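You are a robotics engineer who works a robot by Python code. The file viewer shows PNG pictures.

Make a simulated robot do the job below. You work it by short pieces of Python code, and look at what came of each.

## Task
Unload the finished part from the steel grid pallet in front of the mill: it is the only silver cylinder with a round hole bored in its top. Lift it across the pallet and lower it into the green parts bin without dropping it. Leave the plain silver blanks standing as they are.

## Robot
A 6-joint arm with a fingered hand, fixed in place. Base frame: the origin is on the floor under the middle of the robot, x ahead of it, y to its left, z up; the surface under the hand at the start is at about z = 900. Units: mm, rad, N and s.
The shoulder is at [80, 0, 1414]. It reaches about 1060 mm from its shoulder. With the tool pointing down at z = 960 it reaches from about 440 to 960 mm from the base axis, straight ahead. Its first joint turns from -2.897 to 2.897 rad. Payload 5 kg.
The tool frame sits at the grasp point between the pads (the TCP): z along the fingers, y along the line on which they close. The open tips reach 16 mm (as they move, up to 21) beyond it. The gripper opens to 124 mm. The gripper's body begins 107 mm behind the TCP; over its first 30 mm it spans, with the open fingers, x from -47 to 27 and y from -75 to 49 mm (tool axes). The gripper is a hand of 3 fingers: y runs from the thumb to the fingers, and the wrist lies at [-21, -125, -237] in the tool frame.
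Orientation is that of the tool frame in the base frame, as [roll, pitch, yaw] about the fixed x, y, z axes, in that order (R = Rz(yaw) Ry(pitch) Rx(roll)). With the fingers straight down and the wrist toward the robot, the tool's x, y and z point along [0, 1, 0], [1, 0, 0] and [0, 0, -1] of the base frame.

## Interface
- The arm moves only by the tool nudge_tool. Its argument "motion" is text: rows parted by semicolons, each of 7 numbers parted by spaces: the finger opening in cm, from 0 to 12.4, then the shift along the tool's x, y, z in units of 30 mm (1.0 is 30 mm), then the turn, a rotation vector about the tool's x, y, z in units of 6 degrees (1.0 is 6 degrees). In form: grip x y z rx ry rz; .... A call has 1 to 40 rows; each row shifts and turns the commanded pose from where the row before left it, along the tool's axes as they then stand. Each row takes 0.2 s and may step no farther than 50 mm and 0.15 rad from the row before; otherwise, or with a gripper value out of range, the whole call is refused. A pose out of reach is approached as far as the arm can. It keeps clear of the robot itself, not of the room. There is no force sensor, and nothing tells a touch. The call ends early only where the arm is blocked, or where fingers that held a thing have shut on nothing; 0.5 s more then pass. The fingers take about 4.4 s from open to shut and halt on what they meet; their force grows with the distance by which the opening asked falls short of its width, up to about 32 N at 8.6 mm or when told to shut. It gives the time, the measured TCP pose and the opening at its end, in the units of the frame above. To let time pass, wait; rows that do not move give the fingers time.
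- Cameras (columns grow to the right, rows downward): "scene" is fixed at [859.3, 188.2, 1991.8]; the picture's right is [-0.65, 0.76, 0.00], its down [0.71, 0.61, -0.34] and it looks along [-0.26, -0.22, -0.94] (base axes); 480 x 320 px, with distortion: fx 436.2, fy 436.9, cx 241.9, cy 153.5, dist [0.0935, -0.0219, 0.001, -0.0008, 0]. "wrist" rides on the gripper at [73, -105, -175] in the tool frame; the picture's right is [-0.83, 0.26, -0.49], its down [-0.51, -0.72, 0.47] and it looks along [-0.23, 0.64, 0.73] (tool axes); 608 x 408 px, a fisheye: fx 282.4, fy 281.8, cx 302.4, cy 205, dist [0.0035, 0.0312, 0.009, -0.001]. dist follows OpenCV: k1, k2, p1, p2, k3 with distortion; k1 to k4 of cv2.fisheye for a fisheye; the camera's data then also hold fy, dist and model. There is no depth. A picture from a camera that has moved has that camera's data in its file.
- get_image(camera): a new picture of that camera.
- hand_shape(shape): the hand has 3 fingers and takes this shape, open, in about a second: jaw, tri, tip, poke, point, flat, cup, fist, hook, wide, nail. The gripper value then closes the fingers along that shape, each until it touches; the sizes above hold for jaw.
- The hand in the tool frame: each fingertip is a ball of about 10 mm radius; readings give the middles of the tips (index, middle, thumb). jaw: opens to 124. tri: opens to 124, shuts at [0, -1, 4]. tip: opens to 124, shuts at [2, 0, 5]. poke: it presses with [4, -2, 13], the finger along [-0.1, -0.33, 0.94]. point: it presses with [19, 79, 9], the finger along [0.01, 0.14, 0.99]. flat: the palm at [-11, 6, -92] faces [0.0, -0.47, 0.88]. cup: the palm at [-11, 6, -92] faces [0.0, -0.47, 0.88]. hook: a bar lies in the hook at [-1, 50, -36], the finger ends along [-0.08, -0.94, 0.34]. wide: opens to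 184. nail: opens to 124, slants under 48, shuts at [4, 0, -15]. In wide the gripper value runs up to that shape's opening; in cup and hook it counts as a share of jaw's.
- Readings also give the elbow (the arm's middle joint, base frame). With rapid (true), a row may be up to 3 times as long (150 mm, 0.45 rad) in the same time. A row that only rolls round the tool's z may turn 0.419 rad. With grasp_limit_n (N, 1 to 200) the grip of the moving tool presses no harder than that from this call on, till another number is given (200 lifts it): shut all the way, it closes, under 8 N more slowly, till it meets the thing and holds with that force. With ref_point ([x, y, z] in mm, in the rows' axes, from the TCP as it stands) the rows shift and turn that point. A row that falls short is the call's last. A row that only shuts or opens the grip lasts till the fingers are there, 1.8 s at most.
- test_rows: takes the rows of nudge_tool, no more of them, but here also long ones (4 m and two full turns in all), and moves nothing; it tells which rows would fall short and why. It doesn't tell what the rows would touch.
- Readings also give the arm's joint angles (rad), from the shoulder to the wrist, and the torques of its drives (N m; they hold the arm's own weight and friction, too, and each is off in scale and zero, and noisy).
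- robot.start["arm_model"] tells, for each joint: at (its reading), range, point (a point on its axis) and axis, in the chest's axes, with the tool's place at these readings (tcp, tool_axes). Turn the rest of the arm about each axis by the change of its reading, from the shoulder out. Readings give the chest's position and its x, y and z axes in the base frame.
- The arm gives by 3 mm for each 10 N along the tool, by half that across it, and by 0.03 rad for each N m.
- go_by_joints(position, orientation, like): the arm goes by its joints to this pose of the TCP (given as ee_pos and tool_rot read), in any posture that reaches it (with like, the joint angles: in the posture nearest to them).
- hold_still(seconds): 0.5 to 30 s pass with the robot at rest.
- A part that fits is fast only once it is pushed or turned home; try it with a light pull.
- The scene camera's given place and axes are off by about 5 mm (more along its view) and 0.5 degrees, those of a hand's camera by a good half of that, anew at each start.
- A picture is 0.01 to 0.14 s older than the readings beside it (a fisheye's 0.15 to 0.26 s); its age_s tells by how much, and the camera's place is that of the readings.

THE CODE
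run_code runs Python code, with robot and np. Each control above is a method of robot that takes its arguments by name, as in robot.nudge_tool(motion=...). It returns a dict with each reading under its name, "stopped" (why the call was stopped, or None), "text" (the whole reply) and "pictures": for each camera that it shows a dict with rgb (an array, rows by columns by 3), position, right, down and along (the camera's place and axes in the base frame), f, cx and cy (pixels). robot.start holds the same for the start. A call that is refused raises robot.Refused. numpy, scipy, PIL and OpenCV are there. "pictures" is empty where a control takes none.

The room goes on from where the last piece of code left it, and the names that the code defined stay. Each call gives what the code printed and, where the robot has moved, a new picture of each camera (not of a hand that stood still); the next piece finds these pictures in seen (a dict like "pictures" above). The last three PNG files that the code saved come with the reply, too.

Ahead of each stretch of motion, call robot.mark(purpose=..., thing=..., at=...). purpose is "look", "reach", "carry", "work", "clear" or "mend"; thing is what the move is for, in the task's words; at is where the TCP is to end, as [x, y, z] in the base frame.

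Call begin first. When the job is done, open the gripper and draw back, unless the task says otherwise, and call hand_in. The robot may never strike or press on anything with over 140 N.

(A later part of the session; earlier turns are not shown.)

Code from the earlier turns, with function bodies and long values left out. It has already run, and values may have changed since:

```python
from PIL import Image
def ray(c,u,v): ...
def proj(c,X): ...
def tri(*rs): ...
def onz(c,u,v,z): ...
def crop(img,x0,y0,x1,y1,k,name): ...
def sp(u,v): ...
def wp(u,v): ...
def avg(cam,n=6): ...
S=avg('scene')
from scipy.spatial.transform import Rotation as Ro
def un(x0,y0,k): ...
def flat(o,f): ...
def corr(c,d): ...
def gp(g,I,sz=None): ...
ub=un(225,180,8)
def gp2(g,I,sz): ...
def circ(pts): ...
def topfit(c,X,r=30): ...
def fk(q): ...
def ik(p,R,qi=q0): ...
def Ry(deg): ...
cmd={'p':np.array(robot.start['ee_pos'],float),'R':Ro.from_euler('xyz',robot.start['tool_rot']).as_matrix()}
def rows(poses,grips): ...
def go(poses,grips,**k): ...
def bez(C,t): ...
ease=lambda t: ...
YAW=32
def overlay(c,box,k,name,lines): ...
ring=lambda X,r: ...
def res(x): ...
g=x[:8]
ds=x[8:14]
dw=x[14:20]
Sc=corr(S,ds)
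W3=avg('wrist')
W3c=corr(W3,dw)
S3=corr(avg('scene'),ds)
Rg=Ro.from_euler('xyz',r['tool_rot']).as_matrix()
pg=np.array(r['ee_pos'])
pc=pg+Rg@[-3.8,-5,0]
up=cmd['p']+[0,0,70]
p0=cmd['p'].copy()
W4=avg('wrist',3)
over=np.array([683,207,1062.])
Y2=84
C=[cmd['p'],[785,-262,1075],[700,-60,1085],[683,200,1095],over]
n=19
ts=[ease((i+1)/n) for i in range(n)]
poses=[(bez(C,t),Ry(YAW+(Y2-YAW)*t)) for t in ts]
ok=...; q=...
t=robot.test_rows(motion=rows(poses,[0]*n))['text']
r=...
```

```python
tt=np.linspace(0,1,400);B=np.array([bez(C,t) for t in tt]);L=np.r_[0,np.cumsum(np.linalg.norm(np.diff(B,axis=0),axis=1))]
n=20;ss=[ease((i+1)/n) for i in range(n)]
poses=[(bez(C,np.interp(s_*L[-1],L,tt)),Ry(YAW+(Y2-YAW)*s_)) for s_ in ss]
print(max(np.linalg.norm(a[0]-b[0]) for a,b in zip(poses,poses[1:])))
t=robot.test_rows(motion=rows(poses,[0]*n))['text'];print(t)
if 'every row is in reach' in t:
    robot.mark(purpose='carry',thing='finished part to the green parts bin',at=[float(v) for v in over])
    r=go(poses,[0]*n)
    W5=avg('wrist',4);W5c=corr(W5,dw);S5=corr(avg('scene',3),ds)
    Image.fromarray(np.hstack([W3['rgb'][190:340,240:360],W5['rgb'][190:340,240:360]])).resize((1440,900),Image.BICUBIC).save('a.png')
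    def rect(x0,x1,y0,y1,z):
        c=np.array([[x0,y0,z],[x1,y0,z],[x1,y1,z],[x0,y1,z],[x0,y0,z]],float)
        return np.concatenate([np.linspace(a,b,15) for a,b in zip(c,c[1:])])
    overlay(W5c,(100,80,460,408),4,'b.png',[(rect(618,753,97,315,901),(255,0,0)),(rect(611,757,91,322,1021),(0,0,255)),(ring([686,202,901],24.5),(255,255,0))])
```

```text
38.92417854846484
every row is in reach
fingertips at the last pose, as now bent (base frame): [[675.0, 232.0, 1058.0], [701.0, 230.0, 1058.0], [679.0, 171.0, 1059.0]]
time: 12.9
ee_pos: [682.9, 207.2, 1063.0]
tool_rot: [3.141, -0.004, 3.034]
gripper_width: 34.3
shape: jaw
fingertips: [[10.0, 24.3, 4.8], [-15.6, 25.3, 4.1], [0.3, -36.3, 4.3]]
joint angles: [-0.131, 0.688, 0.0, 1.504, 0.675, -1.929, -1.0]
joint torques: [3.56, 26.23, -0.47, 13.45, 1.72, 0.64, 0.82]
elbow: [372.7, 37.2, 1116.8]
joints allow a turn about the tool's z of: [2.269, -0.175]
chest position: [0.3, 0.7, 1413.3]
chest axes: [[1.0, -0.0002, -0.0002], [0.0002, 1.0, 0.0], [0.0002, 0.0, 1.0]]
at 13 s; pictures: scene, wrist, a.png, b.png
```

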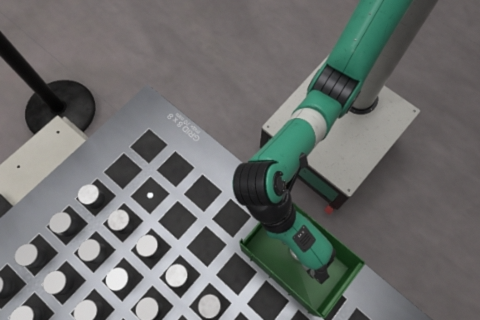

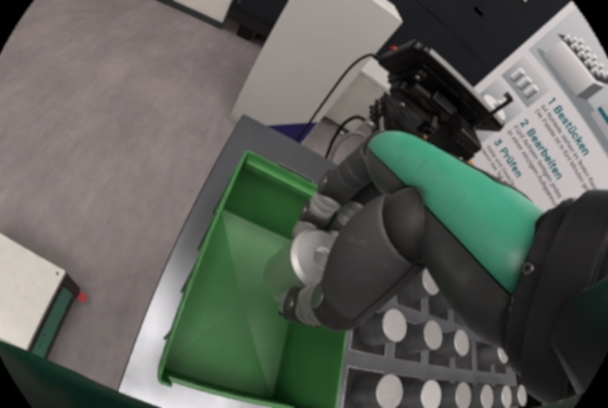

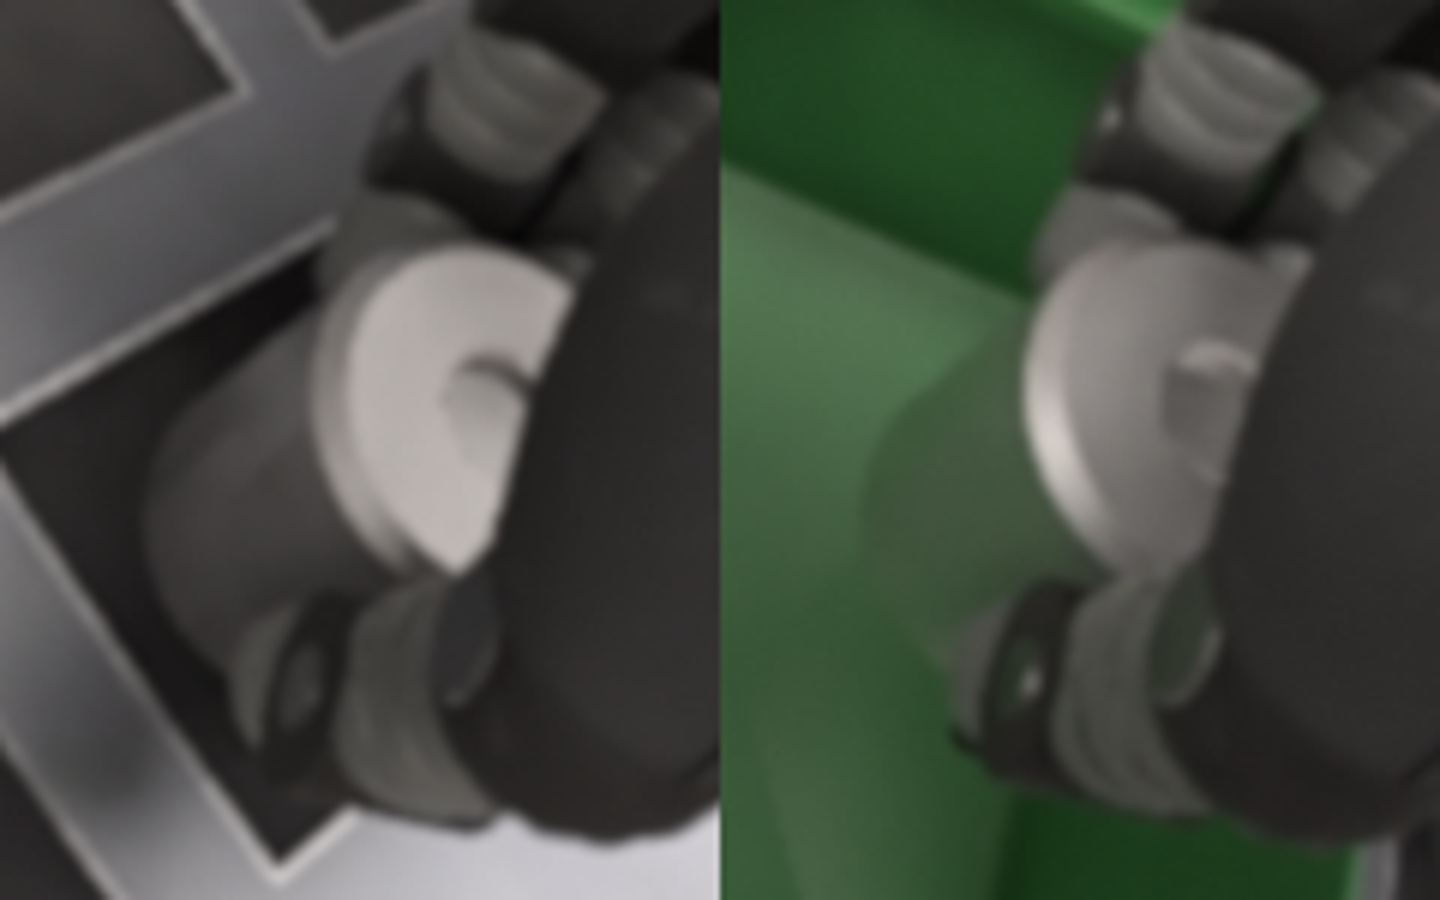

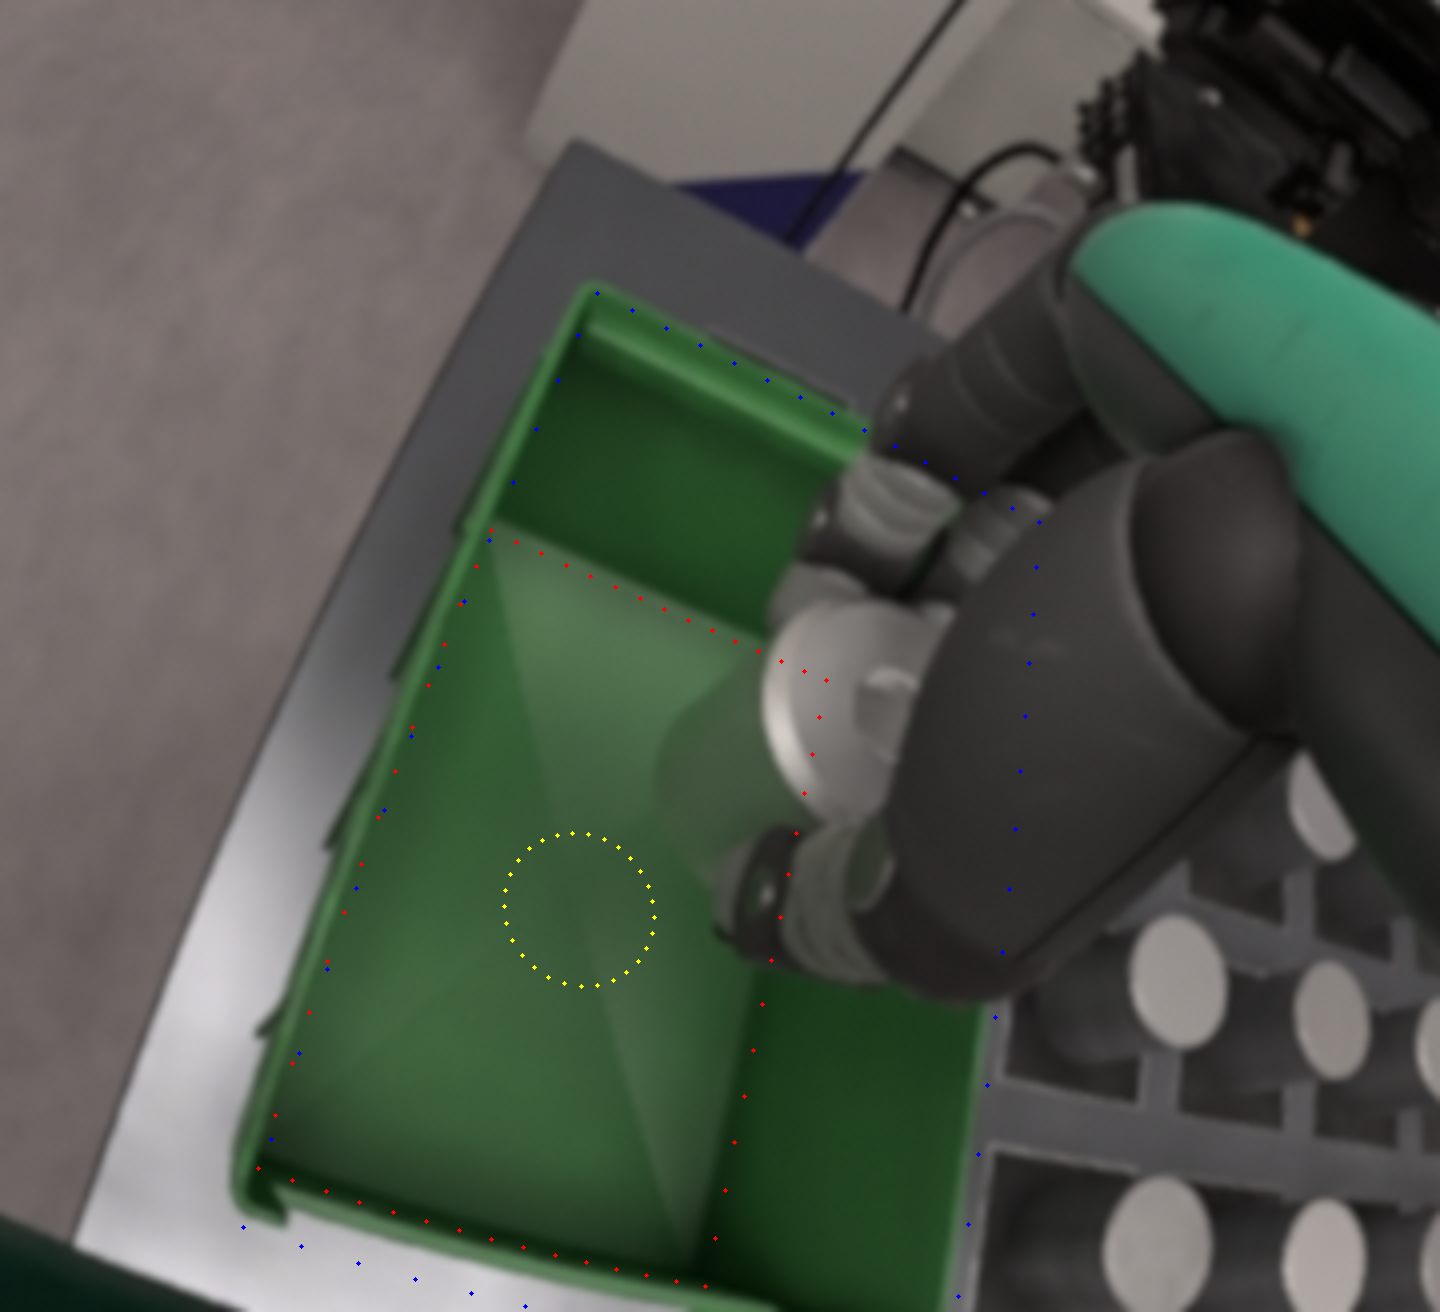

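```python
u5=un(100,80,4)
for z in (898,902,906,910,914):
    print(z,'back',onz(W5c,*u5((495,517)),z)[:2],onz(W5c,*u5((765,640)),z)[:2],'scene',onz(Sc,*ub((985,705)),z)[:2],'| far',onz(W5c,*u5((695,1260)),z)[:2],onz(W5c,*u5((755,975)),z)[:2],'front',onz(W5c,*u5((275,1155)),z)[:2],'scene',onz(Sc,*ub((425,235)),z)[:2])
print(tri(ray(Sc,*ub((985,705))),ray(W5c,*u5((490,515)))))
print('rim',tri(ray(Sc,*ub((1122,662))),ray(W5c,*u5((588,280)))))
print('rim f',tri(ray(Sc,*ub((450,105))),ray(W5c,*u5((230,1205)))))
for p in [(1138,1160),(993,1146),(1138,1096),(1001,1078)]:print(onz(W5c,*u5(p),g[2]))
print(gp2(g,np.array([[2,4,-1,1],[2,4,1,1],[2,5,-1,-1],[2,5,1,-1]]),[69,69]))
crop(W5['rgb'],150,130,350,408,5,'b.png')
```

```text
898 back [617.9014 322.4193] [726.8587 322.413 ] scene [617.4301 315.3569] | far [749.3907 104.4404] [749.7255 200.1736] front [621.4418 102.0143] scene [617.8397  98.5613]
902 back [617.6527 319.9168] [725.3236 319.9105] scene [618.3226 314.8894] | far [747.5896 104.5113] [747.9204 199.1143] front [621.1513 102.1139] scene [618.7306  98.8884]
906 back [617.404  317.4142] [723.7885 317.408 ] scene [619.215 314.422] | far [745.7884 104.5823] [746.1153 198.0549] front [620.8608 102.2134] scene [619.6215  99.2155]
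910 back [617.1552 314.9116] [722.2534 314.9055] scene [620.1074 313.9545] | far [743.9873 104.6532] [744.3102 196.9956] front [620.5702 102.313 ] scene [620.5125  99.5426]
914 back [616.9065 312.409 ] [720.7183 312.403 ] scene [620.9999 313.4871] | far [742.1862 104.7242] [742.5051 195.9363] front [620.2797 102.4126] scene [621.4034  99.8697]
(array([617.3663, 315.4402, 906.745 ]), [2.2, 2.2])
rim (array([ 609.5185,  322.4286, 1021.8016]), [2.4, 2.4])
rim f (array([ 608.459 ,   91.0985, 1009.5428]), [2.1, 2.1])
[928.1133 165.8228 896.6055]
[855.5184 161.6386 896.6055]
[925.336  191.8855 896.6055]
[855.3562 187.4731 896.6055]
[[862.4134 156.1913 896.6055]
 [931.4134 156.1179 896.6055]
 [862.4445 185.3985 896.6055]
 [931.4444 185.3251 896.6055]]
at 13 s; pictures: b.png
```

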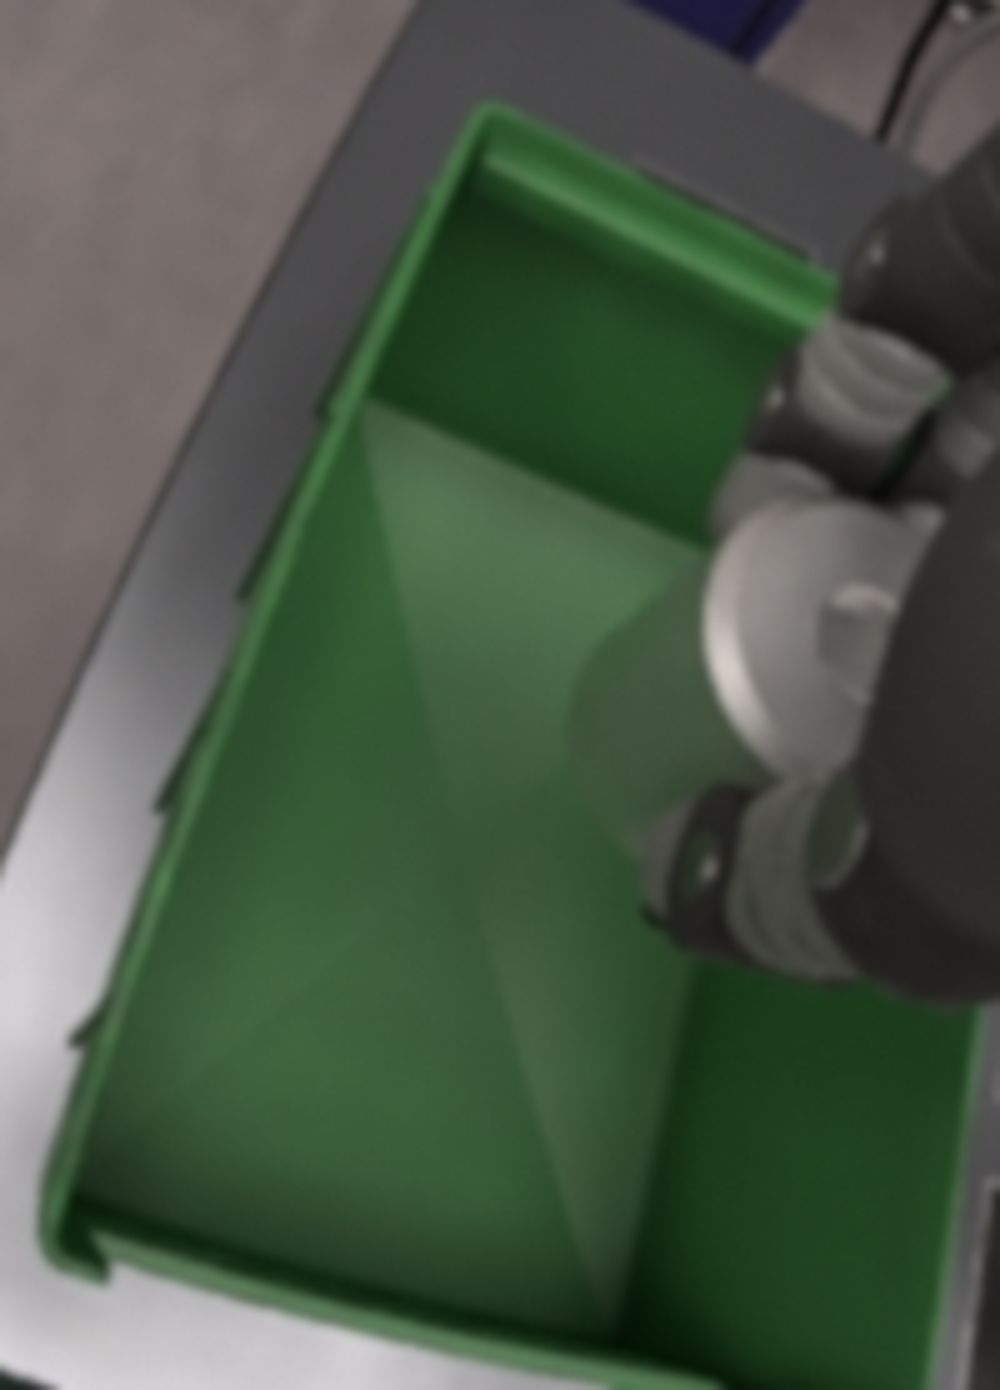

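```python
dn=np.array([680,209,936.5]);Y3=88
robot.mark(purpose='carry',thing='finished part onto the floor of the green parts bin',at=[float(v) for v in dn])
p0=cmd['p'].copy()
zs=[1055,1039,1017,994,973,958,948,942.5,939,936.5]
poses=[]
for z in zs:
    t=min(1,(p0[2]-z)/(p0[2]-975));p=p0+(dn-p0)*t;p[2]=z;poses.append((p,Ry(Y2+(Y3-Y2)*t)))
r=go(poses,[0]*len(poses))
W6=avg('wrist',4);W6c=corr(W6,dw)
Image.fromarray(np.hstack([W5['rgb'][190:340,240:360],W6['rgb'][190:340,240:360]])).resize((1440,900),Image.BICUBIC).save('a.png')
crop(W6['rgb'],60,20,460,408,3,'b.png')
```

```text
time: 15.2
ee_pos: [680.2, 209.1, 937.5]
tool_rot: [-3.141, -0.004, 3.107]
gripper_width: 35.1
shape: jaw
fingertips: [[8.1, 25.1, 4.6], [-16.5, 24.0, 3.6], [0.3, -36.3, 4.3]]
joint angles: [-0.134, 0.586, 0.0, 1.326, 0.646, -1.744, -1.23]
joint torques: [1.75, 24.3, -1.22, 13.78, 1.41, 0.28, 0.75]
elbow: [339.4, 34.7, 1089.4]
joints allow a turn about the tool's z of: [2.793, -1.222]
chest position: [0.1, 0.7, 1413.3]
chest axes: [[1.0, -0.0002, 0.0], [0.0002, 1.0, 0.0], [0.0, 0.0, 1.0]]
at 15 s; pictures: scene, wrist, a.png, b.png
```

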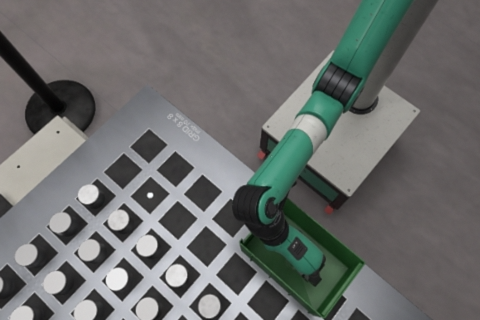

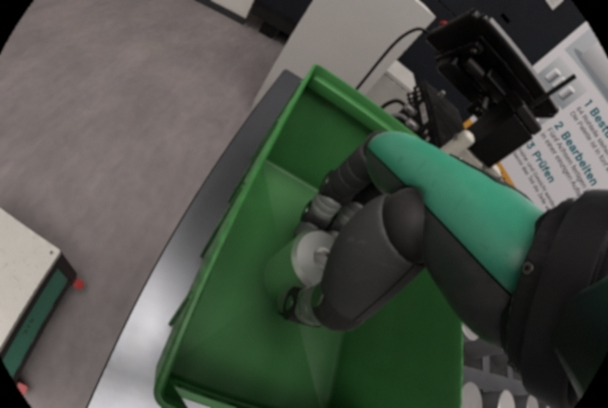

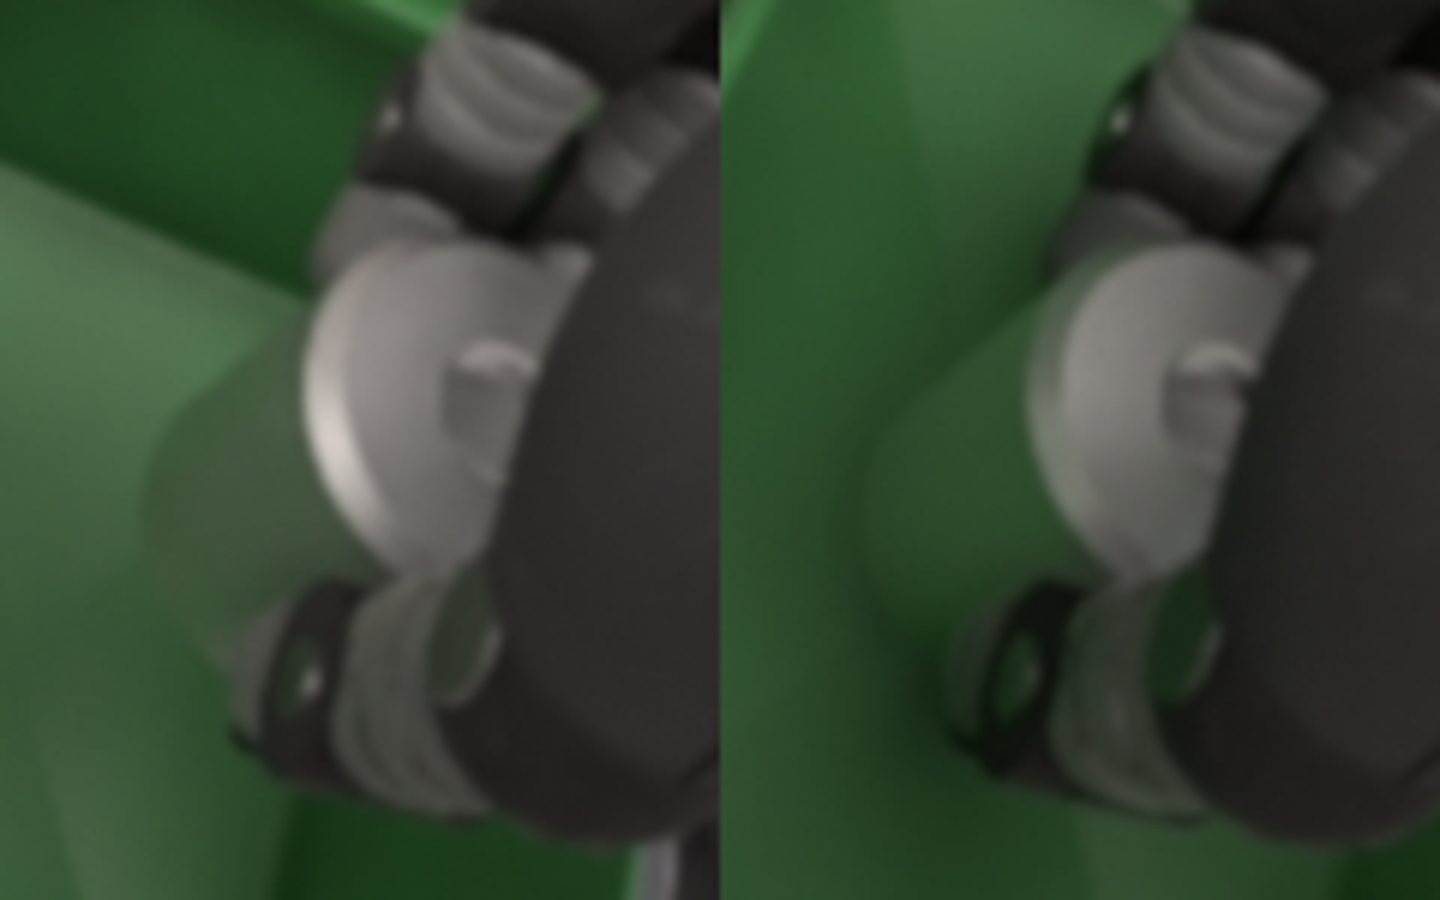

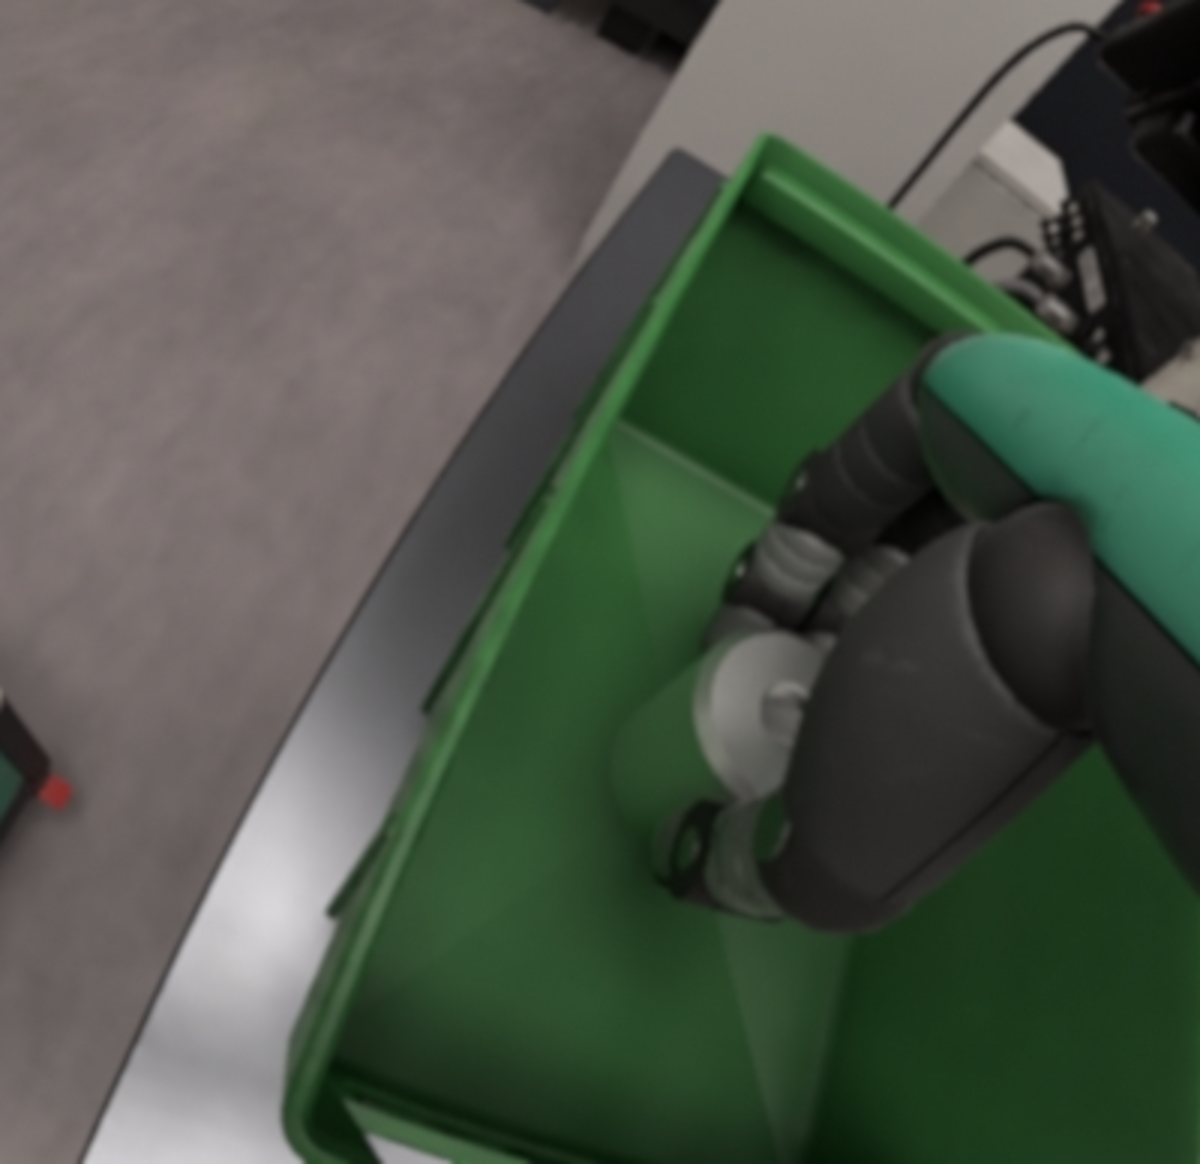

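```python
u6=un(60,20,3)
def ld(a,b,p):
    d=(b-a)[:2];d/=np.linalg.norm(d);v=(p-a)[:2];return round(float(d[0]*v[1]-d[1]*v[0]),1)
for z in (890,894,898,902,906):
    o5=lambda p:onz(W5c,*u5(p),z);o6=lambda p:onz(W6c,*u6(p),z)
    print(z,'back',[ld(o5((495,517)),o5((765,640)),o6(p)) for p in [(625,420),(772,508)]],'far',[ld(o5((695,1260)),o5((755,975)),o6(p)) for p in [(853,945),(812,1150)]],'diag',[ld(o5((495,560)),o5((680,1240)),o6(p)) for p in [(613,460),(648,630),(722,945),(775,1140)]])
print(onz(W5c,*u5((577,137)),897),onz(W6c,*u6((677,148)),897),tri(ray(W5c,*u5((577,137))),ray(W6c,*u6((677,148)))))
print(np.mean([robot.get_image(camera='scene').get('joint torques',[0]) for i in range(3)],0))
```

```text
890 back [6.9, 6.3] far [-5.4, -6.0] diag [2.5, 2.0, 1.9, 2.7]
894 back [5.3, 4.8] far [-4.4, -5.0] diag [1.7, 1.2, 1.1, 1.9]
898 back [3.8, 3.2] far [-3.4, -3.9] diag [0.9, 0.4, 0.3, 1.1]
902 back [2.3, 1.7] far [-2.4, -2.9] diag [0.1, -0.4, -0.5, 0.3]
906 back [0.7, 0.2] far [-1.5, -1.9] diag [-0.7, -1.2, -1.3, -0.5]
[579.1867 528.6981 897.    ] [578.6075 528.4875 897.    ] (array([578.8826, 528.8813, 896.8205]), [0.3, 0.3])
[0.]
at 15 s; pictures: none, as the robot has not moved
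```

```python
dn2=dn-[0,0,3]
robot.mark(purpose='carry',thing='finished part onto the floor of the green parts bin',at=[float(v) for v in dn2])
r=go([(dn-[0,0,1.7],Ry(Y3)),(dn2,Ry(Y3))],[0,0])
W7=avg('wrist',4)
Image.fromarray(np.hstack([W6['rgb'][190:340,240:360],W7['rgb'][190:340,240:360]])).resize((1440,900),Image.BICUBIC).save('a.png')
```

```text
time: 15.7
ee_pos: [679.9, 208.9, 937.2]
tool_rot: [-3.141, -0.003, 3.107]
gripper_width: 35.2
shape: jaw
fingertips: [[8.4, 24.2, 4.4], [-16.5, 24.0, 3.6], [0.3, -36.3, 4.3]]
joint angles: [-0.134, 0.585, 0.0, 1.326, 0.646, -1.744, -1.23]
joint torques: [2.15, 21.24, -1.53, 12.01, 0.75, 0.47, 0.74]
elbow: [341.3, 33.7, 1086.5]
joints allow a turn about the tool's z of: [2.793, -1.222]
chest position: [-0.0, 0.7, 1413.3]
chest axes: [[1.0, -0.0002, 0.0001], [0.0002, 1.0, 0.0], [-0.0001, 0.0, 1.0]]
at 16 s; pictures: scene, wrist, a.png
```

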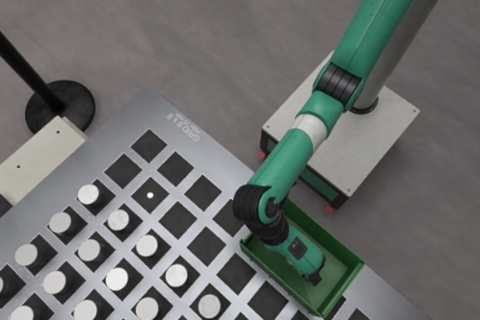

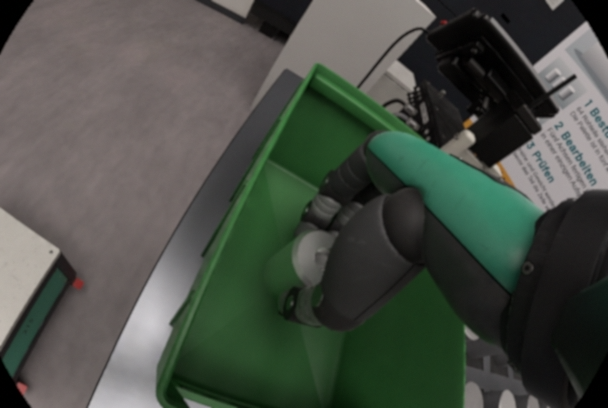

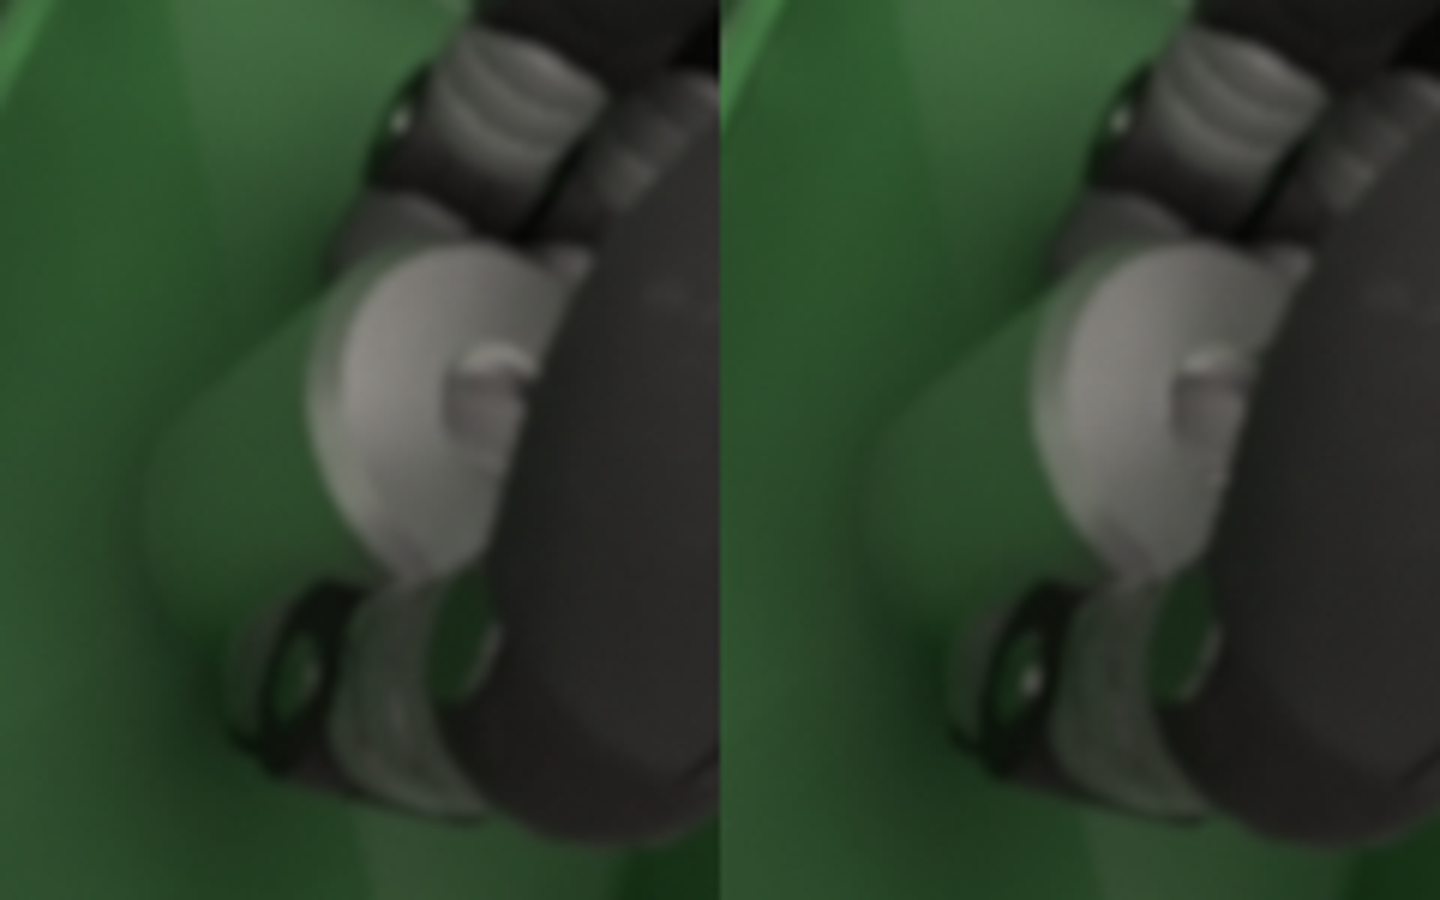

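```python
end=np.array([680,209,1130.])
zs=[938,950,970,997,1027,1057,1083,1104,1119,1127,1130]
yw=[88,88,88,87,85,81,75,68,62,59,58]
poses=[(dn2,Ry(Y3))]+[(np.array([680,209,z],float),Ry(y)) for z,y in zip(zs,yw)]
grips=[7.6]+[7.6,7.6,7.6,7.6,8.0,8.5,9,9.5,10,10.5,10.5]
t=robot.test_rows(motion=rows(poses,grips))['text'];print(t,ik(*poses[-1],np.array(r['joint angles'])))
if 'every row is in reach' in t:
    robot.mark(purpose='clear',thing='finished part in the green parts bin',at=[float(v) for v in end])
    r=go(poses[:1],grips[:1])
    if r['gripper_width']>66: r=go(poses[1:],grips[1:])
    W8=avg('wrist',3);S8=avg('scene',4)
    crop(W8['rgb'],120,130,400,408,4,'b.png')
    Image.fromarray(np.vstack([S['rgb'],S8['rgb']])).resize((1080,1440),Image.BICUBIC).save('a.png')
```

```text
every row is in reach
fingertips at the last pose, as now bent (base frame): [[685.0, 234.0, 1126.0], [706.0, 221.0, 1127.0], [659.0, 179.0, 1127.0]] (array([-0.1648,  0.6736,  0.    ,  1.7587,  0.5019, -1.9248, -0.5475]), np.float64(4.803720336224839e-13))
time: 17.2
ee_pos: [679.4, 210.3, 933.5]
tool_rot: [-3.141, -0.003, 3.107]
gripper_width: 76.9
shape: jaw
fingertips: [[8.2, 47.8, 5.1], [-15.8, 47.8, 5.1], [0.3, -49.5, 3.7]]
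joint angles: [-0.134, 0.583, 0.0, 1.321, 0.646, -1.737, -1.236]
joint torques: [2.9, 23.14, -0.27, 14.08, 1.47, 0.26, 0.99]
elbow: [339.0, 37.7, 1086.3]
joints allow a turn about the tool's z of: [2.793, -1.222]
chest position: [0.1, 0.7, 1413.3]
chest axes: [[1.0, -0.0002, 0.0], [0.0002, 1.0, 0.0], [0.0, 0.0, 1.0]]
time: 19.6
ee_pos: [679.2, 208.9, 1131.8]
tool_rot: [3.139, 0.003, 2.583]
gripper_width: 106.3
shape: jaw
fingertips: [[8.4, 61.9, 5.2], [-16.8, 62.0, 5.1], [0.2, -63.8, 3.6]]
joint angles: [-0.164, 0.674, 0.0, 1.765, 0.504, -1.927, -0.546]
joint torques: [1.93, 23.18, 0.77, 12.41, 0.83, 1.22, 0.69]
elbow: [366.0, 47.4, 1116.0]
joints allow a turn about the tool's z of: [1.571, -0.349]
chest position: [0.1, 0.7, 1413.3]
chest axes: [[1.0, -0.0002, 0.0], [0.0002, 1.0, 0.0], [0.0, 0.0, 1.0]]
at 20 s; pictures: scene, wrist, b.png, a.png
```

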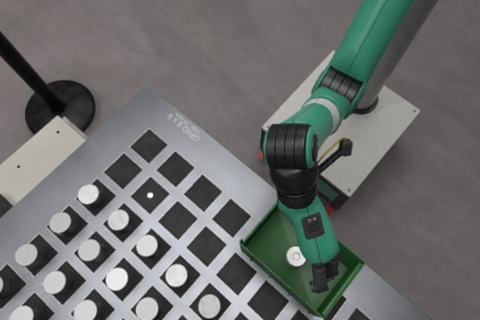

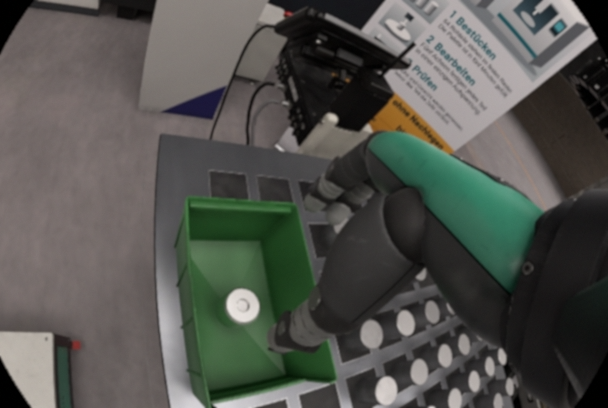

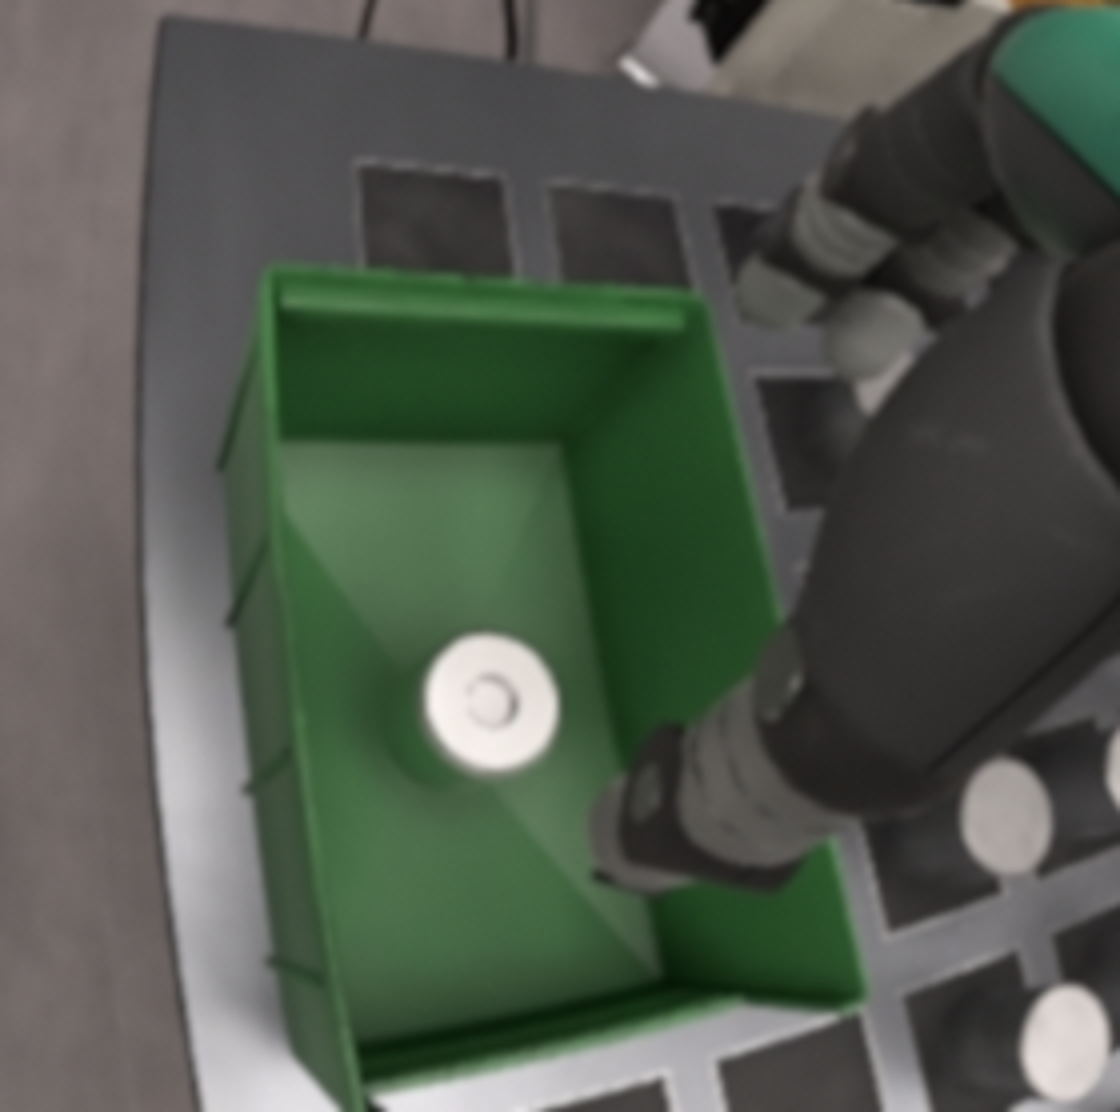

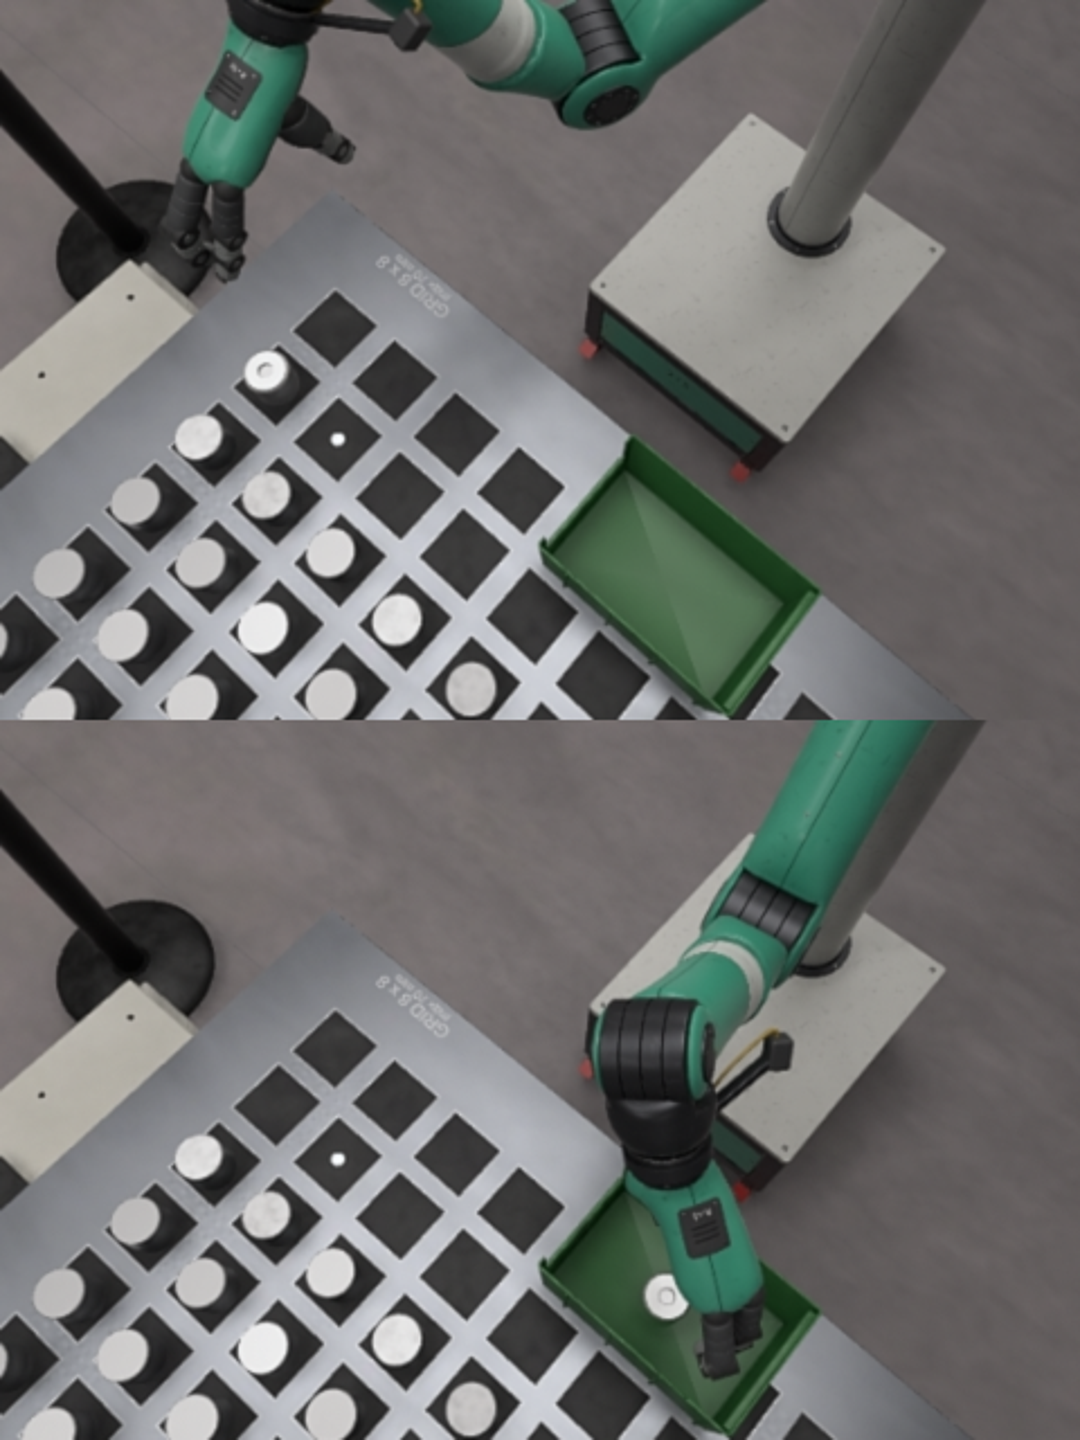

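Request:
hand_in()

```text
Handed in.
```

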